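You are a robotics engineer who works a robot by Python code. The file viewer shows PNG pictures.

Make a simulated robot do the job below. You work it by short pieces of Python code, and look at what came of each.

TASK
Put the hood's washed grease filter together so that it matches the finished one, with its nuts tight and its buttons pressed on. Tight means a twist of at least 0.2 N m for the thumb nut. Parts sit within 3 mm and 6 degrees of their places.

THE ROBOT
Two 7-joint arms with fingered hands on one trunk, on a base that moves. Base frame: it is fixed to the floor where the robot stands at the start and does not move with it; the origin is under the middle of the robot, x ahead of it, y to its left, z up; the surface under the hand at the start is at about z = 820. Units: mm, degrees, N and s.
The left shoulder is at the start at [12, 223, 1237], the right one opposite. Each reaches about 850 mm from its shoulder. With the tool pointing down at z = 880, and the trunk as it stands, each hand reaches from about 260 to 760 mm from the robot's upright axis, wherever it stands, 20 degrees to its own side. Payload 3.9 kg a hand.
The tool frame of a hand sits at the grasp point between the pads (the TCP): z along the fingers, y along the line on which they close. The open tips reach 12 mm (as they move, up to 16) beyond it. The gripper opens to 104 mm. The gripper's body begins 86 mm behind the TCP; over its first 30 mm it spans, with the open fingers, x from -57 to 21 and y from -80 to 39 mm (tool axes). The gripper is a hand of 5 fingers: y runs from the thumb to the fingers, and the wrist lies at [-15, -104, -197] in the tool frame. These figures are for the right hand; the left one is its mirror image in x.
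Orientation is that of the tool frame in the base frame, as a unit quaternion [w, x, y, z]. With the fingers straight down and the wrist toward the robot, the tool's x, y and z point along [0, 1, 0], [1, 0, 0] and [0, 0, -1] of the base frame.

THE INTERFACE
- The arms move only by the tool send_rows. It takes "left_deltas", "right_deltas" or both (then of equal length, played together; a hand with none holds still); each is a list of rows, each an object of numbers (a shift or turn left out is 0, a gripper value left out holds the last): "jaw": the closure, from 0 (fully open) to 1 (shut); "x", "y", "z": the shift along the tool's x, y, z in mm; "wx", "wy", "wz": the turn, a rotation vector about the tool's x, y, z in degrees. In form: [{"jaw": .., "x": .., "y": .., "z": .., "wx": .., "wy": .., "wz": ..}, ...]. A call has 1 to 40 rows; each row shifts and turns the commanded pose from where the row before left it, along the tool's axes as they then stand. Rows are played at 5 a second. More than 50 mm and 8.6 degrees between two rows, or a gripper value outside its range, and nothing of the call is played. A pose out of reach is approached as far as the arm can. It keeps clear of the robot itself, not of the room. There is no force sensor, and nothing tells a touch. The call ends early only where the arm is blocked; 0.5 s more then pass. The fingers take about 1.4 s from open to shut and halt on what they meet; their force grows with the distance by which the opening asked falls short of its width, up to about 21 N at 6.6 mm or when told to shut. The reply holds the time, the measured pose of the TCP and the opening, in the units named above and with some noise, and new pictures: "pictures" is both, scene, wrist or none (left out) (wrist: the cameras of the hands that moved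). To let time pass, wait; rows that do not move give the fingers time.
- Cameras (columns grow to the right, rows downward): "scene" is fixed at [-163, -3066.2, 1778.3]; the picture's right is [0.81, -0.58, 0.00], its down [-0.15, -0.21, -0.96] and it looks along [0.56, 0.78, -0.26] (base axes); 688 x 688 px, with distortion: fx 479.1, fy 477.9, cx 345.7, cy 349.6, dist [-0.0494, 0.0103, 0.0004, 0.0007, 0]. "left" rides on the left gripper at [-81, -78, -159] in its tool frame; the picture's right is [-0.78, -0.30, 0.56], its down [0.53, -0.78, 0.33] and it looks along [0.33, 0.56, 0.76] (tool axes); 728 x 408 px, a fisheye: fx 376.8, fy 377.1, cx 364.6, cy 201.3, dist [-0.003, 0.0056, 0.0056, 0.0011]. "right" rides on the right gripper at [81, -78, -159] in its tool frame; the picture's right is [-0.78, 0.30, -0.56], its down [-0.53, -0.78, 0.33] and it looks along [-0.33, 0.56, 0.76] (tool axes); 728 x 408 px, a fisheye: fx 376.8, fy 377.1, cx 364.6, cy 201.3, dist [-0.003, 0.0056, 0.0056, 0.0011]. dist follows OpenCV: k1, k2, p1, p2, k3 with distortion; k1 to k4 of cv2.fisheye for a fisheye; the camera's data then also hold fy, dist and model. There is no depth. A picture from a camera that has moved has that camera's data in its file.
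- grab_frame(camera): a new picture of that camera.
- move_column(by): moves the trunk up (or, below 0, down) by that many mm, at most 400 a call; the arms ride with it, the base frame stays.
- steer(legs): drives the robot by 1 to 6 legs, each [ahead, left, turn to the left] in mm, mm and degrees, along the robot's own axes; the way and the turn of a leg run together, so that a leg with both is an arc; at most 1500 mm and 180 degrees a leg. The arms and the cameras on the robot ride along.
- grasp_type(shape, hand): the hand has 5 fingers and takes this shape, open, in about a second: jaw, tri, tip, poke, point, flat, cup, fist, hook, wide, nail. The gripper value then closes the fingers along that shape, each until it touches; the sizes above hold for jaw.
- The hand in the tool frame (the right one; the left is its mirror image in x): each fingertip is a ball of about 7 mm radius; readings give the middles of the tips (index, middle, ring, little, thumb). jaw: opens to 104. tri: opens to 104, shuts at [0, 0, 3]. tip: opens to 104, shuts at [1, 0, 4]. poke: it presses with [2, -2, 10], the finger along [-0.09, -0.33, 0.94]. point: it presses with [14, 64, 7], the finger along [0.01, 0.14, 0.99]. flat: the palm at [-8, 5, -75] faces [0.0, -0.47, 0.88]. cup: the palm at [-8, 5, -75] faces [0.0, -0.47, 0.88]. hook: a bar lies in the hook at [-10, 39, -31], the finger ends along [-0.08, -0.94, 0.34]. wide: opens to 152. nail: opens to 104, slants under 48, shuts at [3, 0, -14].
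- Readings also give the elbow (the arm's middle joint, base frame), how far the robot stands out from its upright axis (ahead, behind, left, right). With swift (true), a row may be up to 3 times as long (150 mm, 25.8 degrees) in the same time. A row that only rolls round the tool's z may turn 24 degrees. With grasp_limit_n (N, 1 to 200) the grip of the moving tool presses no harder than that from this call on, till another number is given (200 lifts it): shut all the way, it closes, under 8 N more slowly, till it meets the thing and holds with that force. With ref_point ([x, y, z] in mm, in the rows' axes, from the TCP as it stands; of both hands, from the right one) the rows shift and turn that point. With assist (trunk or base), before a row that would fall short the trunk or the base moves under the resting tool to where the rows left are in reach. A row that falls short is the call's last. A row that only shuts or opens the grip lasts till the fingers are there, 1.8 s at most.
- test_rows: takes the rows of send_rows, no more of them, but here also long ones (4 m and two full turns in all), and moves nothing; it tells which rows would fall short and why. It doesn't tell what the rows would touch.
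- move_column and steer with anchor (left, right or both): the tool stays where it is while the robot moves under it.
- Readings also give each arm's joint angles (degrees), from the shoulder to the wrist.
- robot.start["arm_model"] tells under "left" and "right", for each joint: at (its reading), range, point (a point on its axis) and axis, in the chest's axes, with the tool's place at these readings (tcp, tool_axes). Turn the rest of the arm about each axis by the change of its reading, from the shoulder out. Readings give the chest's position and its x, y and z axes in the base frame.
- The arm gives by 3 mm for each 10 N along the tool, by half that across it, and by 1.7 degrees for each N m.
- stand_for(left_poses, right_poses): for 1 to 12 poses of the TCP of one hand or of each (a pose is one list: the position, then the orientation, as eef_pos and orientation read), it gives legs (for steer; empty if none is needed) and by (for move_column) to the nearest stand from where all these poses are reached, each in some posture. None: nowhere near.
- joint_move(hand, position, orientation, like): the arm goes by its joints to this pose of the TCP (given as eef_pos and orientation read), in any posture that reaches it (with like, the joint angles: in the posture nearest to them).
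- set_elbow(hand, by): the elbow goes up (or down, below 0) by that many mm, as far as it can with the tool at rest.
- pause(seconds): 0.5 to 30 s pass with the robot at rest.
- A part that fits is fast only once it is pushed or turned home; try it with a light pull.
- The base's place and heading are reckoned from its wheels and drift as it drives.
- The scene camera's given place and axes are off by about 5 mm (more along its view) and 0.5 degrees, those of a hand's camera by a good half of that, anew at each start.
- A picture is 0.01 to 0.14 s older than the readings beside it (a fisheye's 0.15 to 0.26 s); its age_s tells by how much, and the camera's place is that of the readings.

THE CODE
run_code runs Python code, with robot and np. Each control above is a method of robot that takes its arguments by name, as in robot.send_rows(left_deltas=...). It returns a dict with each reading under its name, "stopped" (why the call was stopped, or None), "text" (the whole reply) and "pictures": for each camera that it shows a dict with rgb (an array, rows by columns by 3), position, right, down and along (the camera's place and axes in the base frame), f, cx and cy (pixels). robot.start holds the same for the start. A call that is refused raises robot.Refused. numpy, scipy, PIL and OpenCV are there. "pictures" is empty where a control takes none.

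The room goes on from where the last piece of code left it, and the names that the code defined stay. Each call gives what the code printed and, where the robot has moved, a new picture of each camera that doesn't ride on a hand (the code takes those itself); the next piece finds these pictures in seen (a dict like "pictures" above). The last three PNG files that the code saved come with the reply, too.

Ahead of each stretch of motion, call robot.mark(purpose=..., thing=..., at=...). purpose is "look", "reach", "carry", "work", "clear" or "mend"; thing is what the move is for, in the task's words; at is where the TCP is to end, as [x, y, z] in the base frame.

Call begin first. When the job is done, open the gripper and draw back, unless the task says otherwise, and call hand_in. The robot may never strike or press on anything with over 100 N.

Request:
begin()

```text
The code runs in /workdir/runs/start0.
t: 0.0
left_eef_pos: [440.9, 401.6, 1022.0]
left_orientation: [0.0, 0.707, 0.708, -0.001]
left_finger_gap: 103.5
left_shape: jaw
left_fingertips: [[-5.9, 58.1, 2.6], [11.2, 59.0, 4.0], [27.4, 59.5, 0.4], [43.1, 57.0, -18.3], [-0.4, -58.4, 1.5]]
left_joint angles: [23.1, 33.4, 16.0, 114.0, 36.8, -104.2, 0.7]
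left_elbow: [134.2, 408.7, 996.0]
right_eef_pos: [437.0, -4.5, 1084.8]
right_orientation: [0.0, 0.707, 0.707, -0.001]
right_finger_gap: 103.9
right_shape: jaw
right_fingertips: [[6.2, 58.4, 3.1], [-11.4, 58.8, 3.6], [-28.4, 58.4, -0.1], [-42.3, 56.7, -19.9], [-0.4, -58.4, 2.1]]
right_joint angles: [84.9, 19.8, -75.5, 113.3, -127.8, 102.5, -96.1]
right_elbow: [325.6, -317.8, 1213.4]
trunk travel left (down, up): [-351.0, 40.0]
robot x, y, heading: [-1.5, -1.9, 0.2]
stands out: [518.0, 333.0, 479.0, 378.0]
chest position: [-26.9, 2.5, 1237.3]
chest axes: [[1.0, 0.0, -0.0081], [0.0, 1.0, -0.0013], [0.0081, 0.0013, 1.0]]
at 0 s; pictures: scene
```

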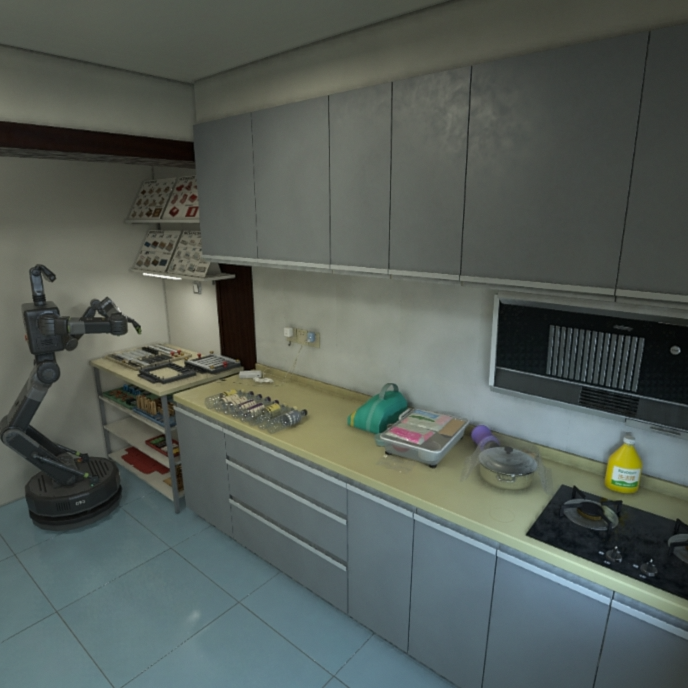

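```python
from PIL import Image
print(robot.start.keys())
for k,v in robot.start.items():
    if k not in ('pictures',): print(k, str(v)[:1500])
print(robot.start['pictures'].keys())
for c in ['left','right']:
    r=robot.grab_frame(camera=c)
    p=r['pictures'][c]
    print({k:v for k,v in p.items() if k!='rgb'})
    Image.fromarray(p['rgb']).resize((1456,816),Image.LANCZOS).save(f'{c}.png')
p=robot.start['pictures']['scene']
Image.fromarray(p['rgb']).crop((60,240,280,420)).resize((1320,1080),Image.BICUBIC).save('sc.png')
```

```text
dict_keys(['stopped', 'text', 't', 'left_eef_pos', 'left_orientation', 'left_finger_gap', 'left_shape', 'left_fingertips', 'left_joint angles', 'left_elbow', 'right_eef_pos', 'right_orientation', 'right_finger_gap', 'right_shape', 'right_fingertips', 'right_joint angles', 'right_elbow', 'trunk travel left (down, up)', 'robot x, y, heading', 'stands out', 'chest position', 'chest axes', 'pictures', 'arm_model'])
stopped None
text t: 0.0
left_eef_pos: [440.9, 401.6, 1022.0]
left_orientation: [0.0, 0.707, 0.708, -0.001]
left_finger_gap: 103.5
left_shape: jaw
left_fingertips: [[-5.9, 58.1, 2.6], [11.2, 59.0, 4.0], [27.4, 59.5, 0.4], [43.1, 57.0, -18.3], [-0.4, -58.4, 1.5]]
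left_joint angles: [23.1, 33.4, 16.0, 114.0, 36.8, -104.2, 0.7]
left_elbow: [134.2, 408.7, 996.0]
right_eef_pos: [437.0, -4.5, 1084.8]
right_orientation: [0.0, 0.707, 0.707, -0.001]
right_finger_gap: 103.9
right_shape: jaw
right_fingertips: [[6.2, 58.4, 3.1], [-11.4, 58.8, 3.6], [-28.4, 58.4, -0.1], [-42.3, 56.7, -19.9], [-0.4, -58.4, 2.1]]
right_joint angles: [84.9, 19.8, -75.5, 113.3, -127.8, 102.5, -96.1]
right_elbow: [325.6, -317.8, 1213.4]
trunk travel left (down, up): [-351.0, 40.0]
robot x, y, heading: [-1.5, -1.9, 0.2]
stands out: [518.0, 333.0, 479.0, 378.0]
chest position: [-26.9, 2.5, 1237.3]
chest axes: [[1.0, 0.0, -0.0081], [0.0, 1.0, -0.0013], [0.0081, 0.0013, 1.0]]
t 0.0
left_eef_pos [440.9, 401.6, 1022.0]
left_orientation [0.0, 0.707, 0.708, -0.001]
left_finger_gap 103.5
left_shape jaw
left_fingertips [[-5.9, 58.1, 2.6], [11.2, 59.0, 4.0], [27.4, 59.5, 0.4], [43.1, 57.0, -18.3], [-0.4, -58.4, 1.5]]
left_joint angles [23.1, 33.4, 16.0, 114.0, 36.8, -104.2, 0.7]
left_elbow [134.2, 408.7, 996.0]
right_eef_pos [437.0, -4.5, 1084.8]
right_orientation [0.0, 0.707, 0.707, -0.001]
right_finger_gap 103.9
right_shape jaw
right_fingertips [[6.2, 58.4, 3.1], [-11.4, 58.8, 3.6], [-28.4, 58.4, -0.1], [-42.3, 56.7, -19.9], [-0.4, -58.4, 2.1]]
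right_joint angles [84.9, 19.8, -75.5, 113.3, -127.8, 102.5, -96.1]
right_elbow [325.6, -317.8, 1213.4]
trunk travel left (down, up) [-351.0, 40.0]
robot x, y, heading [-1.5, -1.9, 0.2]
stands out [518.0, 333.0, 479.0, 378.0]
chest position [-26.9, 2.5, 1237.3]
chest axes [[1.0, 0.0, -0.0081], [0.0, 1.0, -0.0013], [0.0081, 0.0013, 1.0]]
arm_model {'left': {'at': [23.07, 33.36, 16.02, 113.95, 36.77, -104.21, 0.74], 'range': [[-66.0, 170.0], [-23.0, 147.0], [-147.0, 147.0], [2.0, 144.0], [-164.0, 164.0], [-115.0, 115.0], [-172.0, 172.0]], 'point': [[38.6, 151.9, 0.8], [38.6, 221.4, 0.9], [70.9, 275.6, -74.5], [162.6, 406.5, -240.1], [235.3, 417.1, -174.0], [362.8, 414.3, -12.7], [396.2, 414.4, -56.4]], 'axis': [[0.0, -1.0, -0.0013], [0.9196, -0.0005, 0.3929], [-0.3281, -0.551, 0.7673], [0.4614, -0.8023, -0.3788], [-0.6201, 0.0137, -0.7844], [-0.0103, -0.9999, -0.0094], [-0.6082, -0.0012, 0.7937]], 'slides': [False, False, False, False, False, False, False], 'tcp': [468.8, 399.6, -209.1], 'tool_axes': [[0.0, 1.0, 0.0015], [1.0, 0.0, 0.0081], [0.0081, 0.0015, -1.0]]}, 'right': {'at': [84.9, 19.76, -75.53, 113.25, -127.81, 102.52, -96.05], 'range': [[-66.0, 170.0], [-23.0, 147.0], [-147.0, 147.0], [2.0, 144.0], [-164.0, 164.0], [-115.0, 115.0], [-172.0, 172.0]], 'point': [[38.6, -155.2, 0.4], [38.6, -224.7, 0.3], [130.8, -257.9, -7.8], [352.7, -317.2, -22.5], [367.8, -222.3, 0.6], [357.5, -22.8, 49.2], [390.9, -22.7, 5.5]], 'axis': [[0.0, -1.0, -0.0013], [-0.0878, 0.0013, -0.9961], [0.9375, -0.338, -0.0831], [0.0009, -0.2364, 0.9717], [-0.0503, 0.9704, 0.2362], [-0.7896, 0.1061, -0.6044], [0.6079, 0.0014, -0.794]], 'slides': [False, False, False, False, False, False, False], 'tcp': [463.4, -7.4, -147.2], 'tool_axes': [[-0.0003, 1.0, 0.0015], [1.0, 0.0003, 0.0077], [0.0077, 0.0015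, -1.0]]}}
dict_keys(['scene', 'right', 'left'])
{'position': array([ 364.7,  322.3, 1183. ]), 'right': array([-0.2978, -0.7765, -0.5552]), 'down': array([-0.7773,  0.5348, -0.3312]), 'along': array([ 0.5541,  0.3329, -0.7629]), 'f': 376.8, 'cx': 364.6, 'cy': 201.3, 'fy': 377.1, 'dist': array([-0.003 ,  0.0056,  0.0056,  0.0011]), 'model': 'fisheye', 'age_s': 0.221}
{'position': array([ 361. ,   77.2, 1244.1]), 'right': array([ 0.2965, -0.7755,  0.5573]), 'down': array([-0.7772, -0.5351, -0.3311]), 'along': array([ 0.555 , -0.335 , -0.7614]), 'f': 376.8, 'cx': 364.6, 'cy': 201.3, 'fy': 377.1, 'dist': array([-0.003 ,  0.0056,  0.0056,  0.0011]), 'model': 'fisheye', 'age_s': 0.164}
at 0 s; pictures: left.png, right.png, sc.png
```

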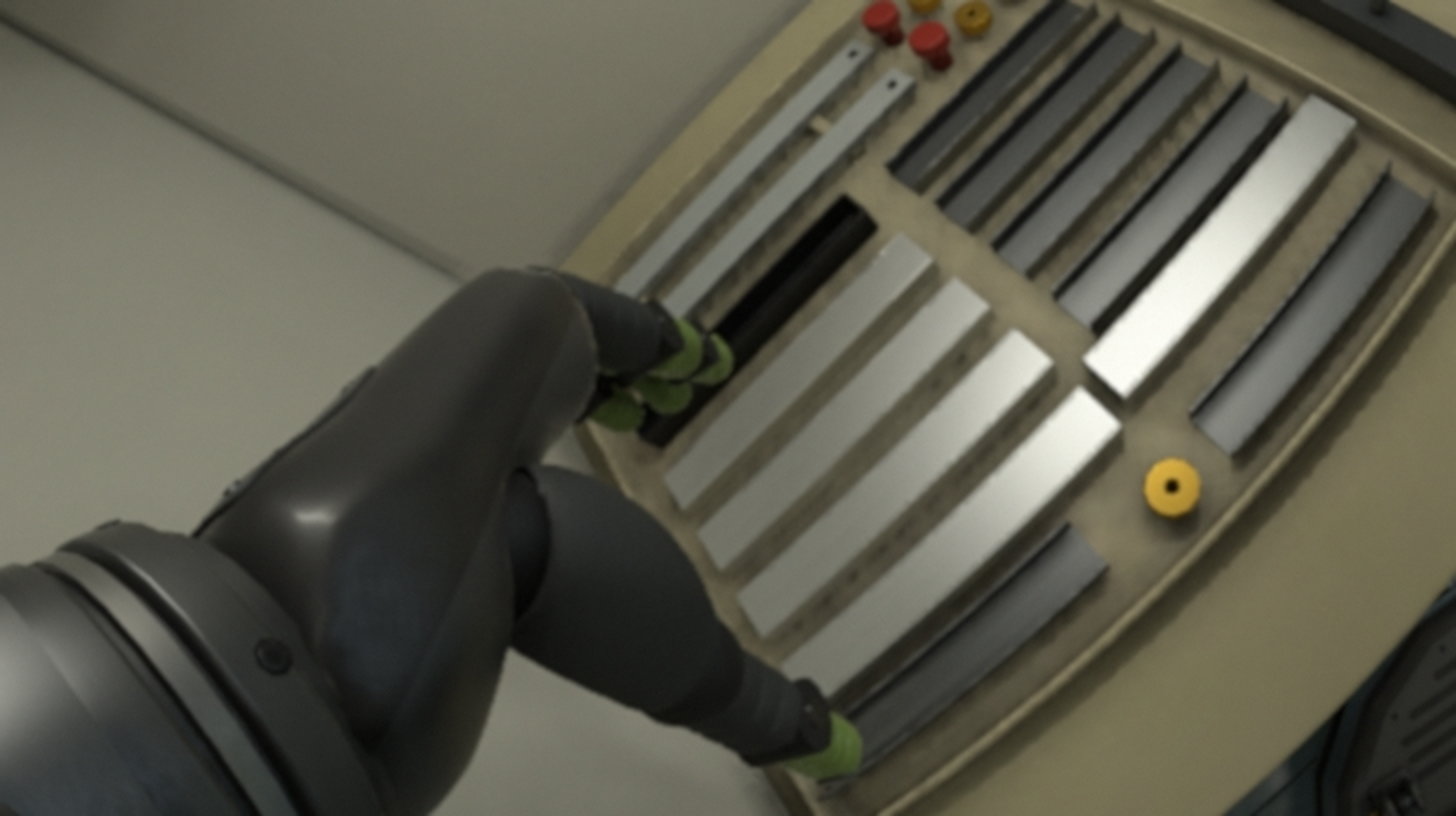

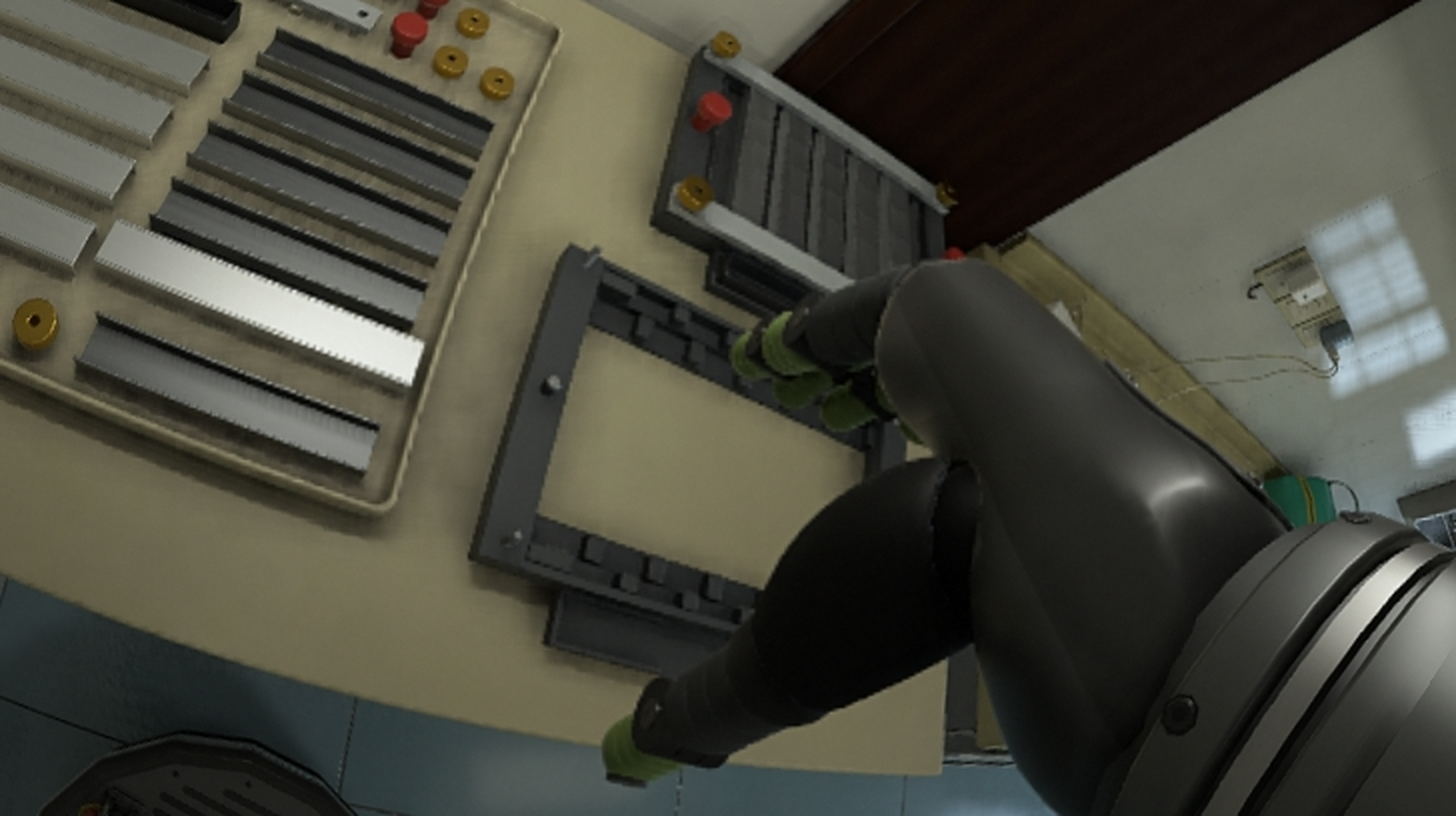

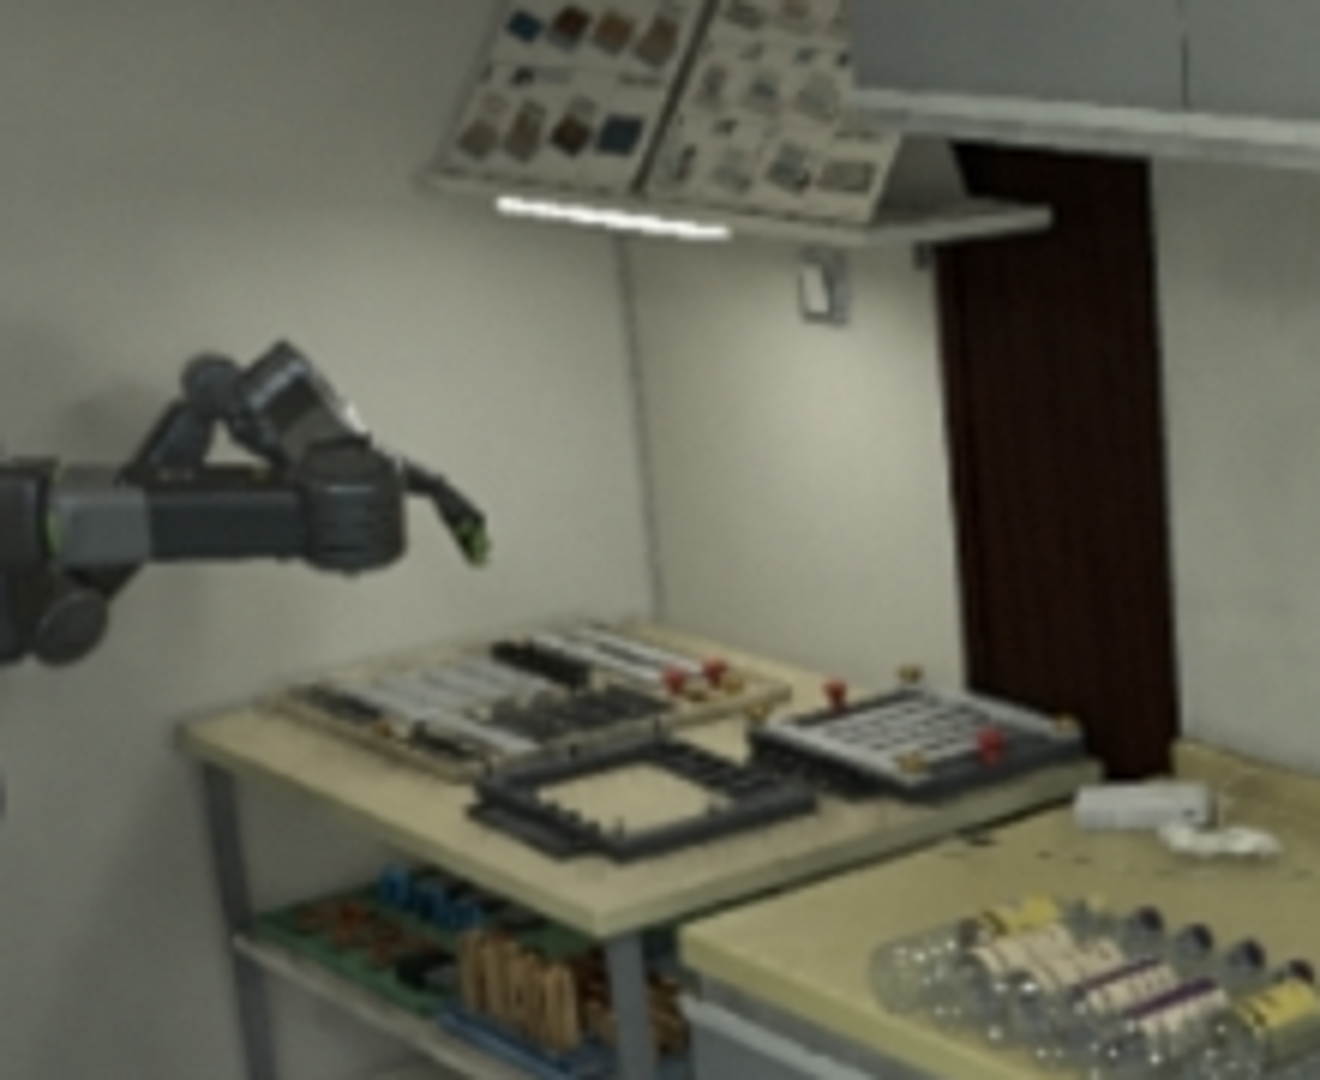

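```python
import cv2, time
from scipy.spatial.transform import Rotation as Rot
from PIL import ImageDraw
def grab(c,n=6):
    ps=[robot.grab_frame(camera=c)['pictures'][c] for i in range(n)]
    p=dict(ps[-1]); p['rgb']=np.mean([q['rgb'].astype(np.float32) for q in ps],0)
    for k in ['position','right','down','along']:
        p[k]=np.mean([q[k] for q in ps],0)
    R=np.array([p['right'],p['down'],p['along']]); U,S,Vt=np.linalg.svd(R); R=U@Vt
    p['right'],p['down'],p['along']=R
    return p
def proj(p,P):
    P=np.asarray(P,float); R=np.array([p['right'],p['down'],p['along']])
    X=(P-p['position'])@R.T
    if p.get('model')=='fisheye':
        r=np.hypot(X[...,0],X[...,1]); th=np.arctan2(r,X[...,2]); k=p['dist']
        td=th*(1+k[0]*th**2+k[1]*th**4+k[2]*th**6+k[3]*th**8)
        s=td/np.maximum(r,1e-9)
        return np.stack([p['f']*X[...,0]*s+p['cx'],p['fy']*X[...,1]*s+p['cy']],-1)
    x=X[...,0]/X[...,2];y=X[...,1]/X[...,2];k=p['dist'];r2=x*x+y*y
    d=1+k[0]*r2+k[1]*r2**2+k[4]*r2**3
    xd=x*d+2*k[2]*x*y+k[3]*(r2+2*x*x); yd=y*d+k[2]*(r2+2*y*y)+2*k[3]*x*y
    return np.stack([p['f']*xd+p['cx'],p['fy']*yd+p['cy']],-1)
def ray(p,uv):
    u,v=uv; x=(u-p['cx'])/p['f']; y=(v-p['cy'])/p['fy']
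    R=np.array([p['right'],p['down'],p['along']])
    if p.get('model')=='fisheye':
        td=np.hypot(x,y); th=td; k=p['dist']
        for i in range(20): th=td/(1+k[0]*th**2+k[1]*th**4+k[2]*th**6+k[3]*th**8)
        d=np.array([x/td*np.sin(th),y/td*np.sin(th),np.cos(th)])
    else:
        q=cv2.undistortPoints(np.array([[[u,v]]],float),np.array([[p['f'],0,p['cx']],[0,p['fy'],p['cy']],[0,0,1]]),np.array(p['dist']))[0,0]
        d=np.array([q[0],q[1],1]); d/=np.linalg.norm(d)
    return d@R
def onz(p,uv,z):
    d=ray(p,uv); return p['position']+d*(z-p['position'][2])/d[2]
def tri(obs):
    A=np.zeros((3,3));b=np.zeros(3)
    for p,uv in obs:
        d=ray(p,uv);M=np.eye(3)-np.outer(d,d);A+=M;b+=M@p['position']
    X=np.linalg.solve(A,b)
    return X,[np.round(proj(p,X)-uv,1) for p,uv in obs]
def gam(im,g): return (255*(np.clip(im,0,255)/255.)**g)
def ortho(p,z,x0,x1,y0,y1,s=3,fn=None,g=0.7,grid=20,gain=1.0):
    # image: up = +x, left = +y
    xs=x1-(np.arange(int((x1-x0)*s))+.5)/s; ys=y1-(np.arange(int((y1-y0)*s))+.5)/s
    X,Y=np.meshgrid(xs,ys,indexing='ij')
    uv=proj(p,np.stack([X,Y,np.full_like(X,z)],-1)).astype(np.float32)
    im=cv2.remap(np.asarray(p['rgb'],np.float32),uv[...,0],uv[...,1],cv2.INTER_CUBIC)
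    im=Image.fromarray(gam(im*gain,g).astype(np.uint8)); d=ImageDraw.Draw(im)
    if grid:
        for x in np.arange(np.ceil(x0/grid)*grid,x1,grid):
            r=(x1-x)*s; d.line([(0,r),(10,r)],fill=(0,255,255)); d.text((12,r-5),str(int(x)),fill=(0,255,255))
            for y in np.arange(np.ceil(y0/grid)*grid,y1,grid):
                c=(y1-y)*s; d.point([(c,r),(c+1,r),(c-1,r),(c,r+1),(c,r-1)],fill=(0,255,255))
        for y in np.arange(np.ceil(y0/grid)*grid,y1,grid):
            c=(y1-y)*s; d.line([(c,0),(c,10)],fill=(0,255,255)); d.text((c-8,12),str(int(y)),fill=(0,255,255))
    if fn: im.save(fn)
    return im
def crop(p,u0,v0,u1,v1,s=5,fn='c.png',g=0.7,pts=None,gain=1.0,step=20):
    im=gam(np.asarray(p['rgb'],np.float32)*gain,g).astype(np.uint8)
    im=Image.fromarray(im).crop((u0,v0,u1,v1)).resize((int((u1-u0)*s),int((v1-v0)*s)),Image.BICUBIC); d=ImageDraw.Draw(im)
    for u in range((u0//step+1)*step,u1,step):
        c=(u-u0+.5)*s; d.line([(c,0),(c,8)],fill=(0,255,255)); d.text((c-8,10),str(u),fill=(0,255,255))
    for v in range((v0//step+1)*step,v1,step):
        c=(v-v0+.5)*s; d.line([(0,c),(8,c)],fill=(0,255,255)); d.text((10,c-5),str(v),fill=(0,255,255))
    if pts is not None:
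        for P in pts:
            u,v=proj(p,P); a=(u-u0+.5)*s; b=(v-v0+.5)*s
            d.line([(a-4,b),(a+4,b)],fill=(255,0,255)); d.line([(a,b-4),(a,b+4)],fill=(255,0,255))
    if fn: im.save(fn)
    return im
t0=time.time()
L0=grab('left',8); R0=grab('right',8); S0=grab('scene',8)
print(time.time()-t0, robot.grab_frame(camera='left').get('t'))
ortho(L0,830,280,820,100,640,2.2,'a.png')
ortho(R0,830,260,900,-260,380,1.9,'b.png')
crop(R0,300,0,520,180,6,'c.png',g=0.55)
```

```text
13.635551929473877 None
at 0 s; pictures: a.png, b.png, c.png
```

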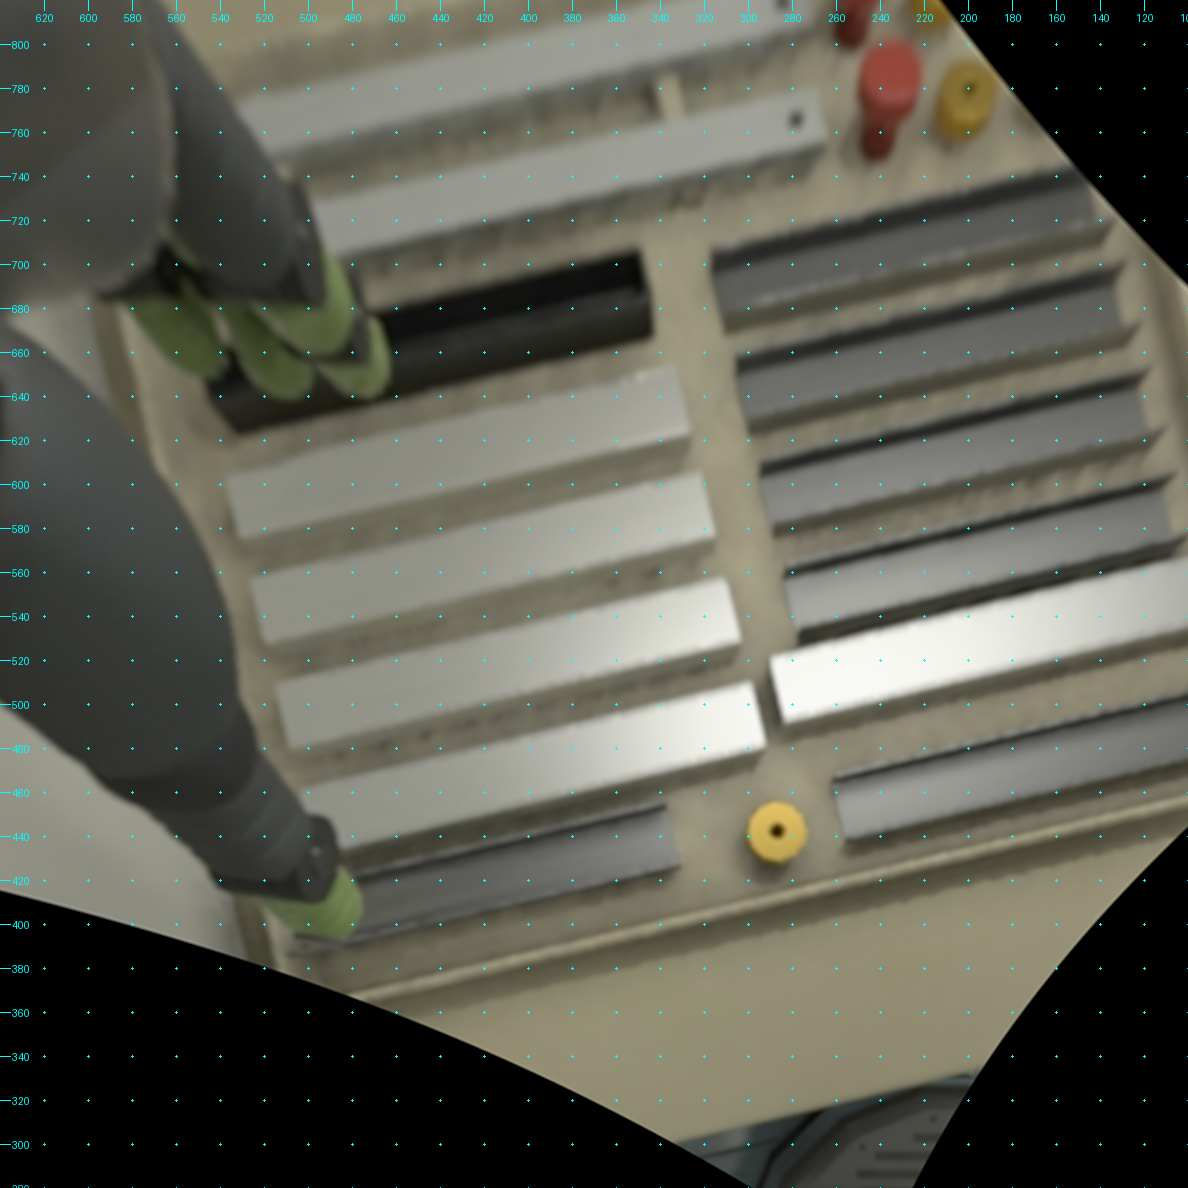

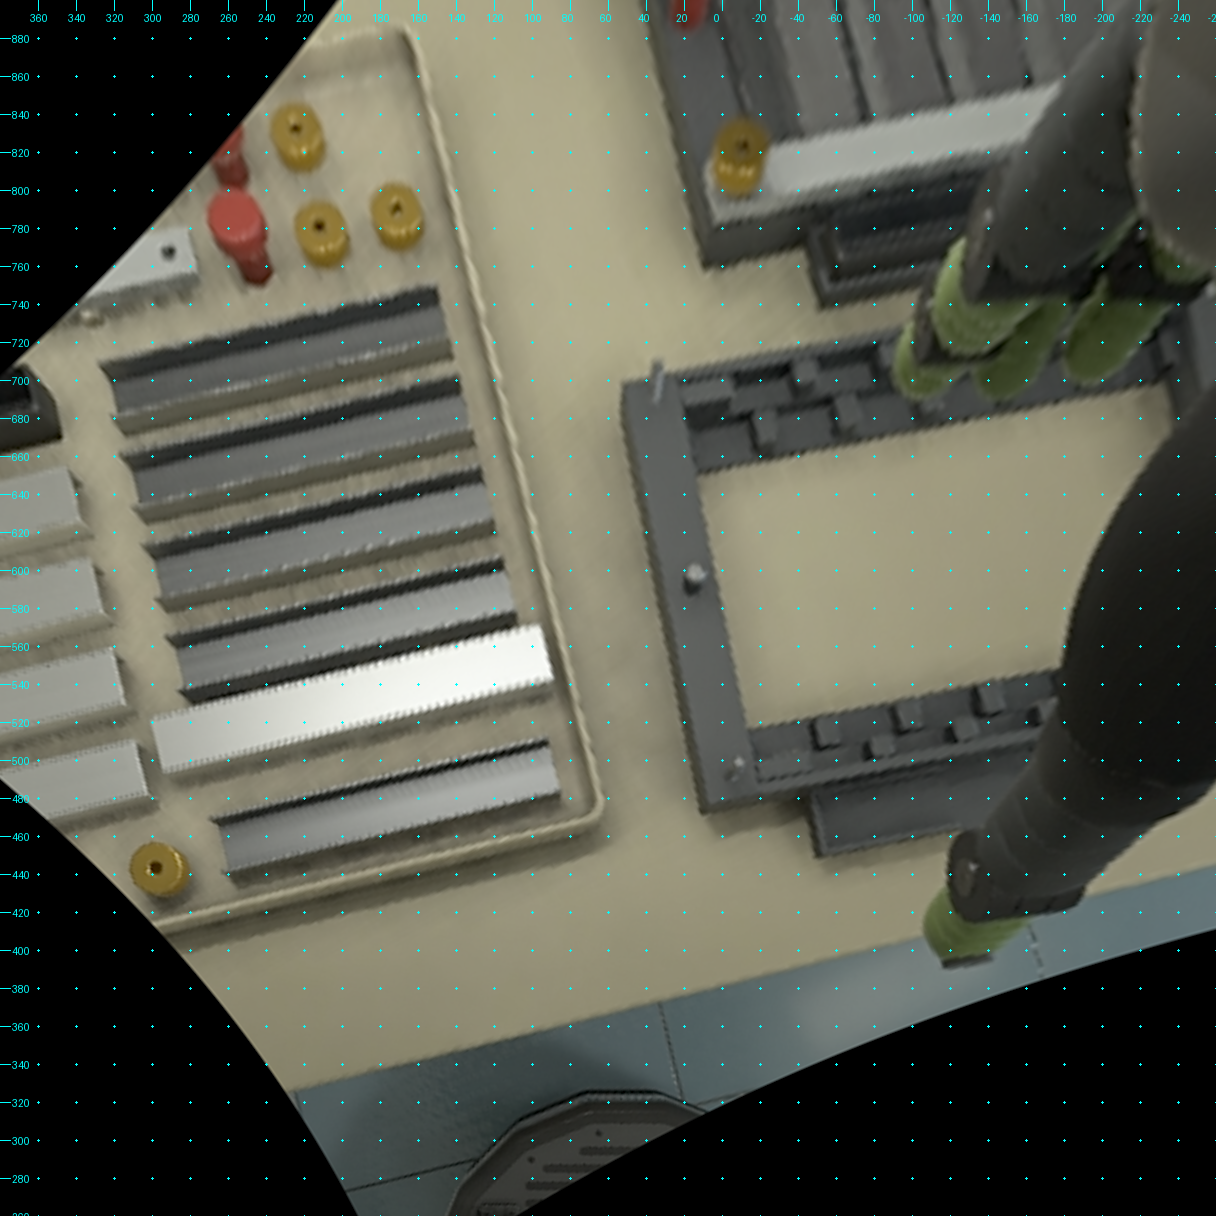

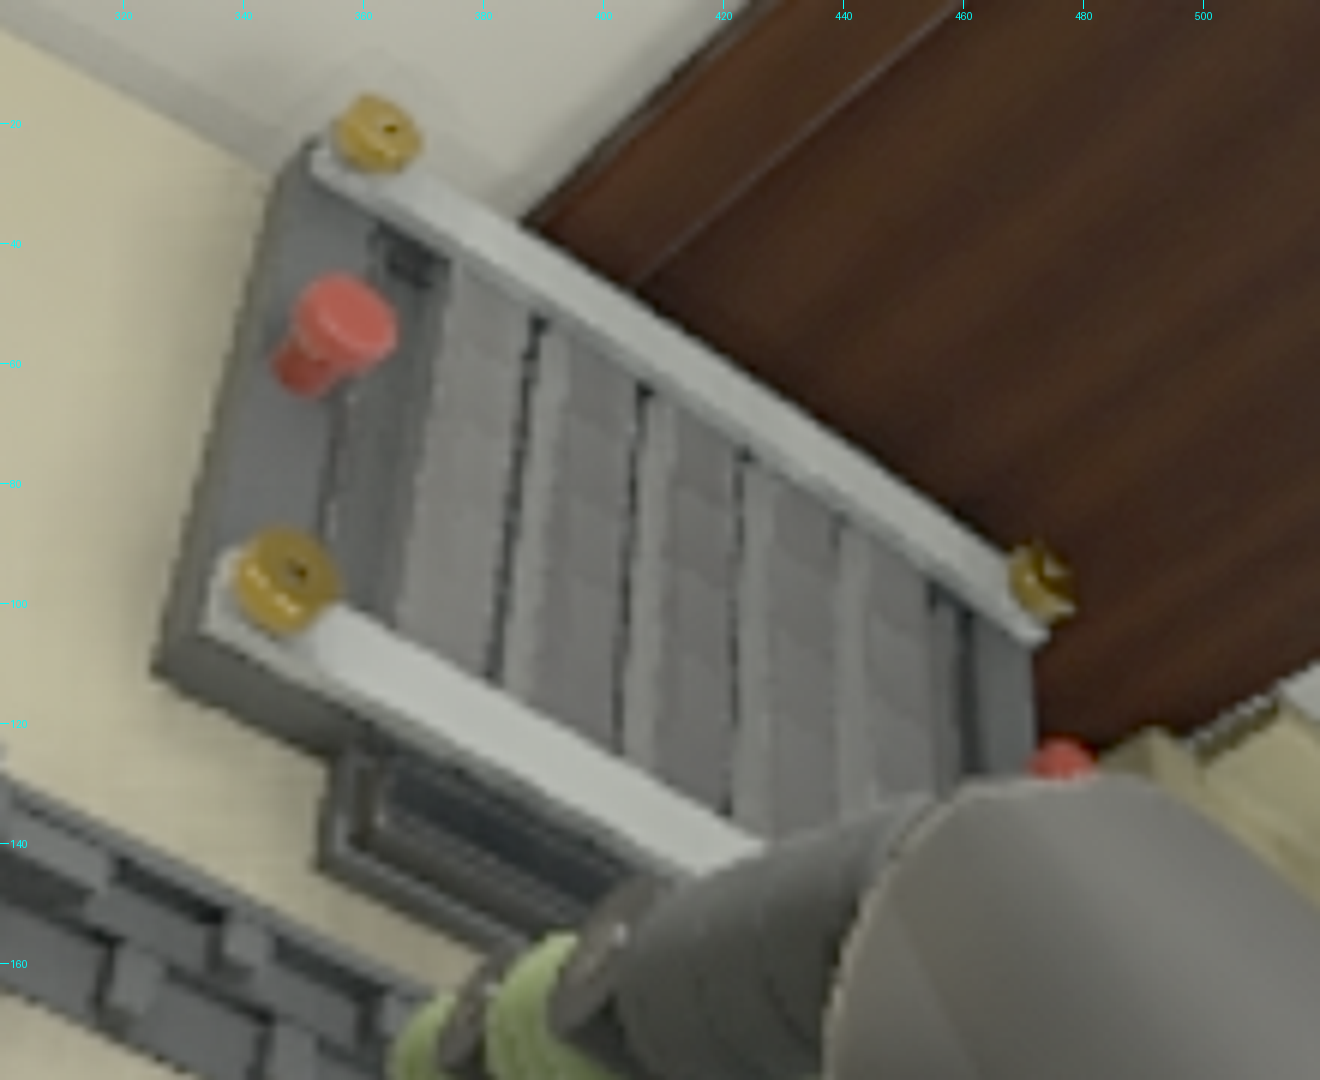

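```python
crop(R0,220,110,470,350,5.5,'a.png',g=0.5)
crop(R0,130,0,290,90,8,'b.png',g=0.7,step=10)
crop(L0,390,0,550,100,8,'c.png',g=0.7,step=10)
```

```text
at 0 s; pictures: a.png, b.png, c.png
```

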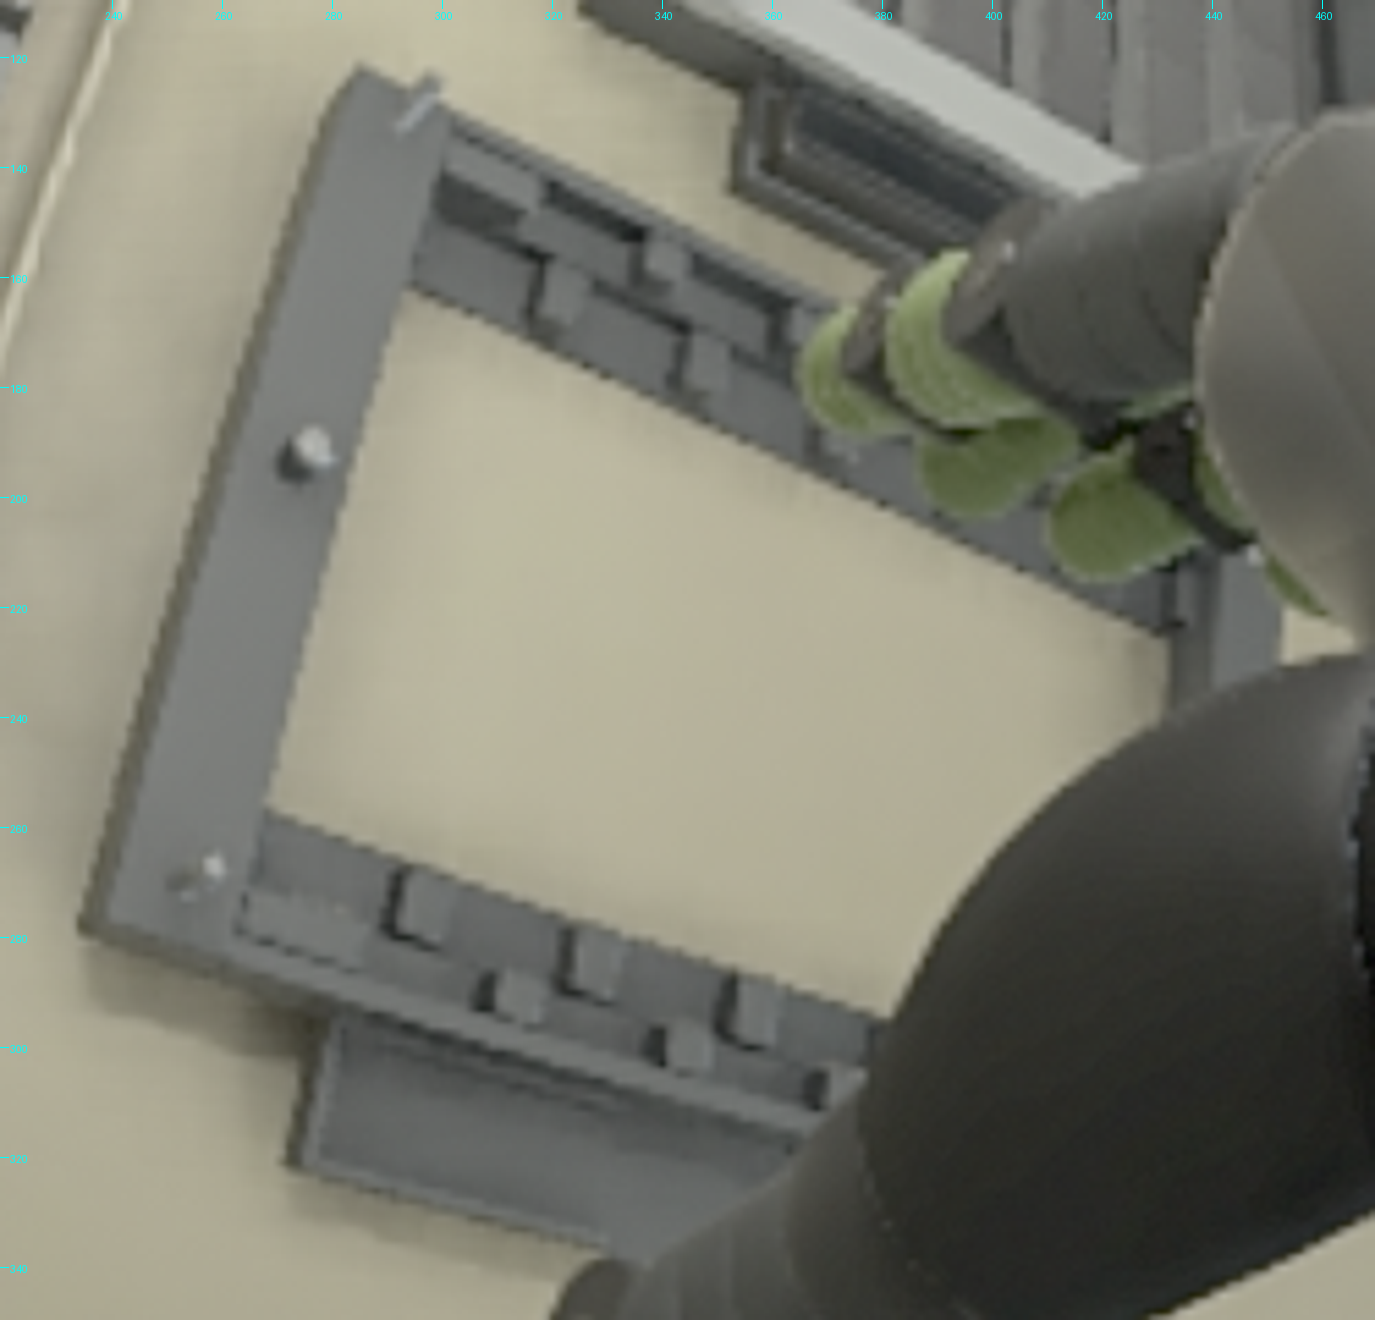

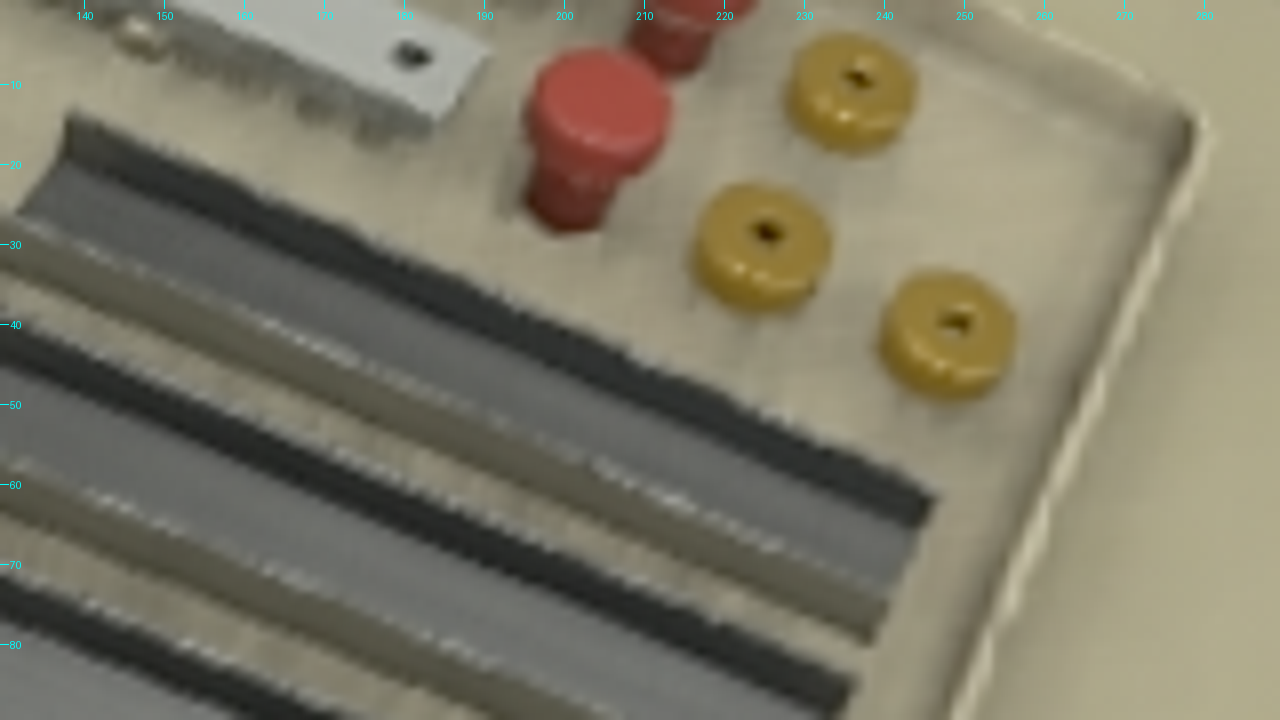

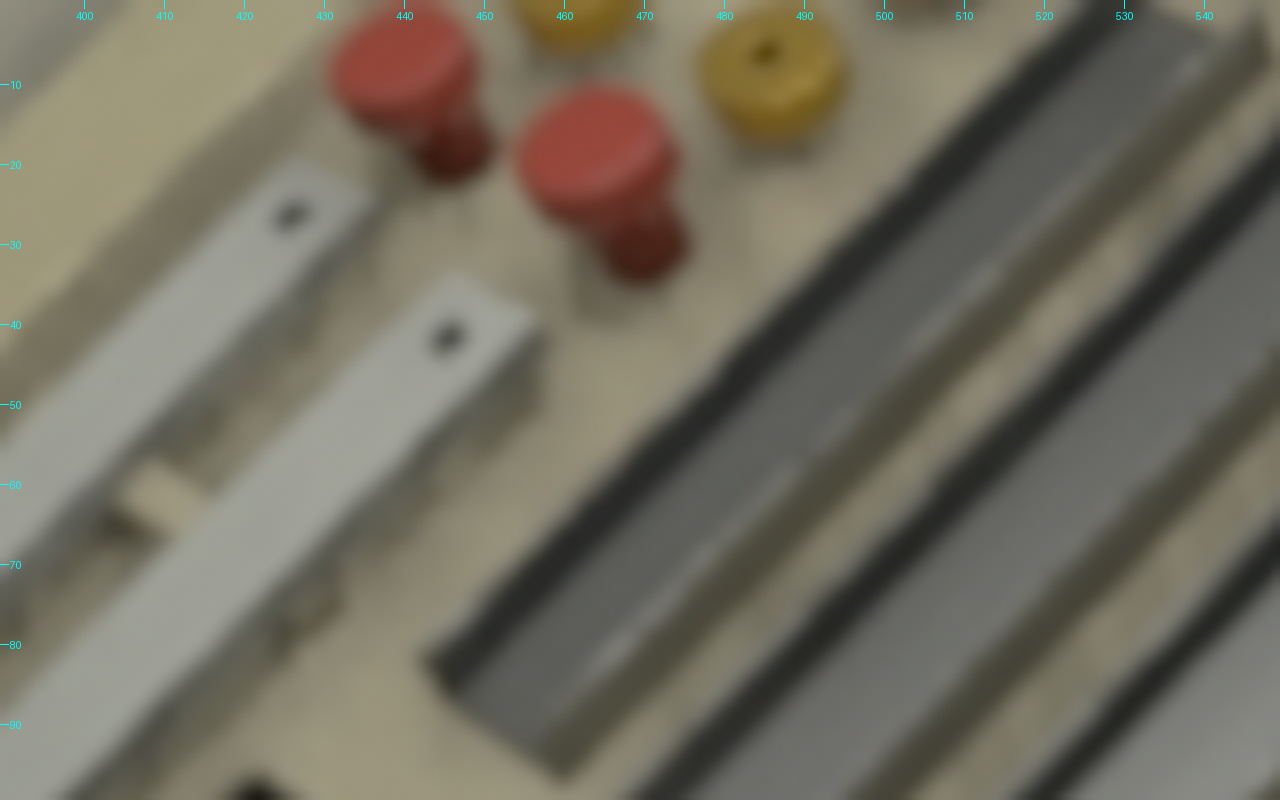

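```python
def cp(u0,v0,s,x,y): return np.array([u0+x/s-.5,v0+y/s-.5])
a=lambda x,y:cp(130,0,8,x,y); b=lambda x,y:cp(390,0,8,x,y)
print('barhole',tri([(R0,a(411,56)),(L0,b(448,338))]))
print('nut',tri([(R0,a(767,233)),(L0,b(766,52))]))
print('btn top',tri([(R0,a(600,100)),(L0,b(596,140))]))
print('baffle far top corner',tri([(R0,a(68,114)),(L0,b(420,660))]))
print('baffle floor corner',tri([(R0,a(66,160)),(L0,b(445,703))]))
h=lambda x,y:np.array([x/2-.5,y/2-.5])
print('nut near',tri([(R0,h(35,320)),(L0,h(1172,487))]))
print('upper c',tri([(R0,h(116,221)),(L0,h(1084,360))]),tri([(R0,h(94,261)),(L0,h(1125,397))]),tri([(R0,h(424,339)),(L0,h(1311,96))]),tri([(R0,h(410,386)),(L0,h(1356,124))]))
print('stud',tri([(R0,cp(220,110,5.5,214,865)),(R0,cp(220,110,5.5,214,865)+.01)]))
crop(L0,560,0,728,120,7,'a.png',g=0.6)
crop(S0,90,330,260,400,8,'b.png',g=0.7,step=10)
```

```text
barhole (array([746.03353927, 280.62397396, 849.26025768]), [array([-0.4,  0.9]), array([-0.8, -0.8])])
nut (array([760.00442154, 205.38136508, 848.69681952]), [array([-0.4,  0.8]), array([-0.7, -0.7])])
btn top (array([748.26242086, 241.76730339, 863.98797093]), [array([-0.5,  1. ]), array([-0.9, -0.9])])
baffle far top corner (array([692.01720624, 317.07520757, 846.87918125]), [array([-0.4,  0.9]), array([-0.8, -0.8])])
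baffle floor corner (array([694.81559528, 317.76997524, 832.86865681]), [array([-0.4,  0.9]), array([-0.7, -0.8])])
nut near (array([439.20959559, 288.60998849, 847.523488  ]), [array([-0.5,  0.8]), array([-0.6, -0.9])])
upper c (array([512.96371522, 291.14883541, 847.41494777]), [array([-0.1,  0.3]), array([-0.2, -0.3])]) (array([486.55468837, 284.60608481, 846.36458508]), [array([-0.2,  0.4]), array([-0.3, -0.4])]) (array([562.61537852,  96.79973943, 845.91310903]), [array([-0.8,  1.6]), array([-1.3, -1.5])]) (array([534.78975782,  88.79270569, 842.81448795]), [array([-0.7,  1.3]), array([-1. , -1.3])])
stud (array([ 360.99999402,   77.20000372, 1244.10001793]), [array([ 7650.5, -4717.6]), array([ 7650.5, -4717.6])])
at 0 s; pictures: a.png, b.png
```

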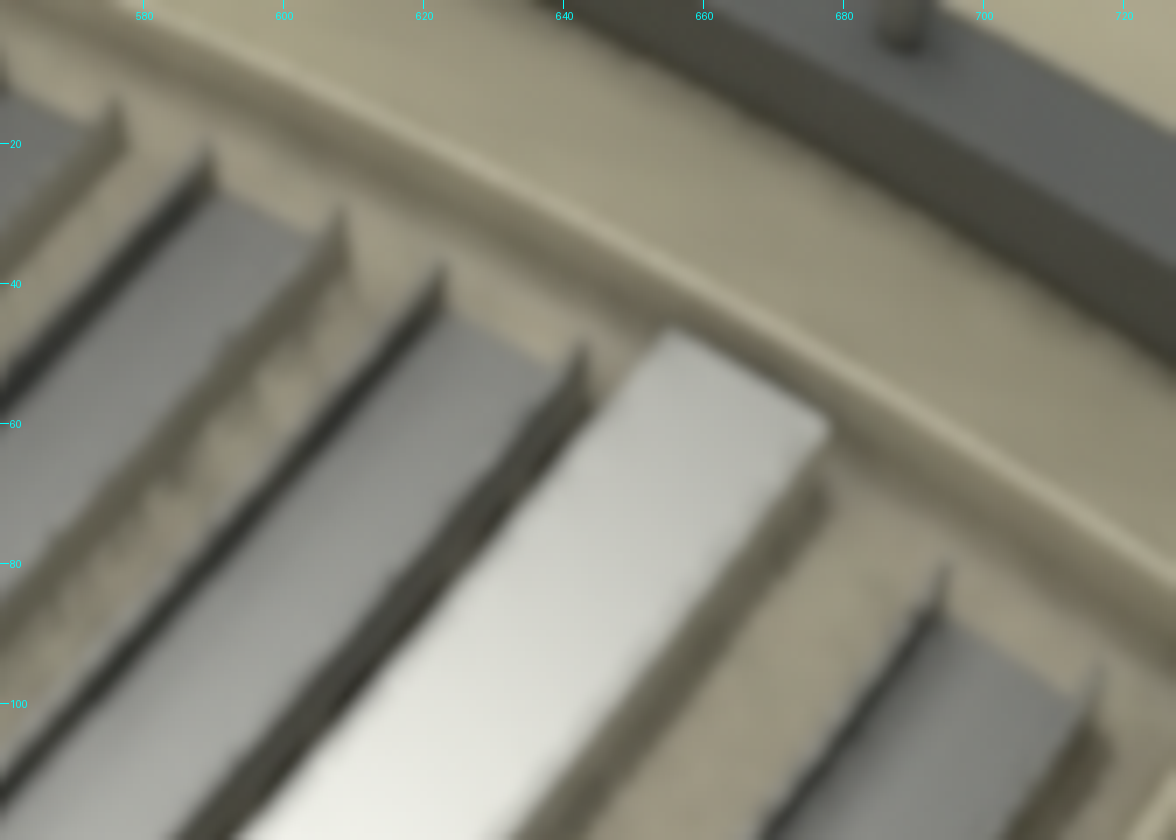

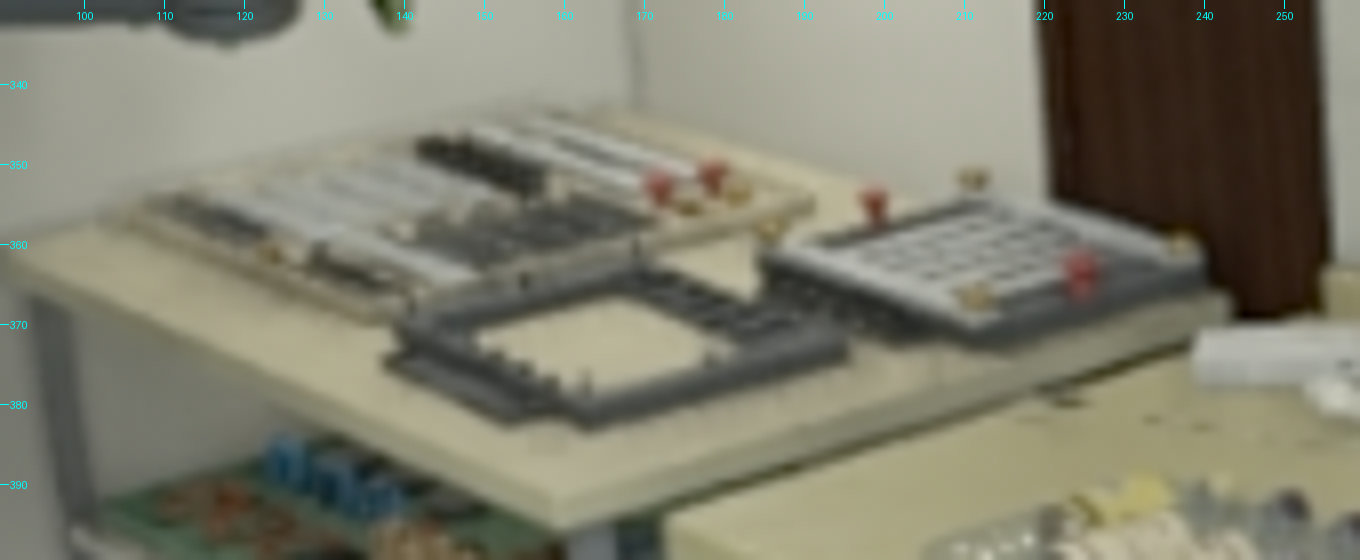

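```python
A0=11.5
def uv2xy(u,v,a=None):
    a=np.radians(A0 if a is None else a); return np.array([u*np.cos(a)-v*np.sin(a),u*np.sin(a)+v*np.cos(a)])
def xy2uv(x,y,a=None):
    a=np.radians(A0 if a is None else a); return np.array([x*np.cos(a)+y*np.sin(a),-x*np.sin(a)+y*np.cos(a)])
RD=np.array([[0,1,0],[1,0,0],[0,0,-1.]]).T
def Rz(a): return Rot.from_euler('z',a,degrees=True).as_matrix()
def Ryaw(a): return Rz(a)@RD
def quat(R): q=Rot.from_matrix(R).as_quat(); return [float(q[3]),float(q[0]),float(q[1]),float(q[2])]
def q2R(q): return Rot.from_quat([q[1],q[2],q[3],q[0]]).as_matrix()
def pose(u,v,z,yaw): return [*map(float,uv2xy(u,v)),float(z)]+quat(Ryaw(yaw+A0))
tray=[(835,265,850,0),(835,60,850,0),(490,310,850,0),(490,70,850,0),(690,290,850,0)]
for name,sg in (('left',-1),('right',1)):
    fr=[(585,-120,850,90*sg),(585,-335,850,90*sg),(690,-365,870,0),(490,-365,870,0),(450,-226,850,0),(690,-90,870,0)]
    P=[pose(*t) for t in tray+fr]
    try:
        r=robot.stand_for(**{name+'_poses':P}); print(name,r['text'])
    except Exception as e: print(name,e)
    for sub,n in ((tray,'tray'),(fr,'fr')):
        r=robot.stand_for(**{name+'_poses':[pose(*t) for t in sub]}); print(name,n,r['text'])
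```

```text
left legs: [[75.0, -75.0, 0.0], [0.0, 0.0, -60.0]]
by: 0.0
left tray legs: [[75.0, 75.0, 0.0], [0.0, 0.0, -30.0]]
by: 0.0
left fr legs: [[150.0, -225.0, 0.0], [0.0, 0.0, -15.0]]
by: 0.0
right legs: [[75.0, 0.0, 0.0], [0.0, 0.0, 90.0]]
by: 0.0
right tray legs: [[75.0, 0.0, 0.0], [0.0, 0.0, 90.0]]
by: 0.0
right fr legs: [[75.0, 0.0, 0.0]]
by: -300.0
at 0 s; pictures: scene
```

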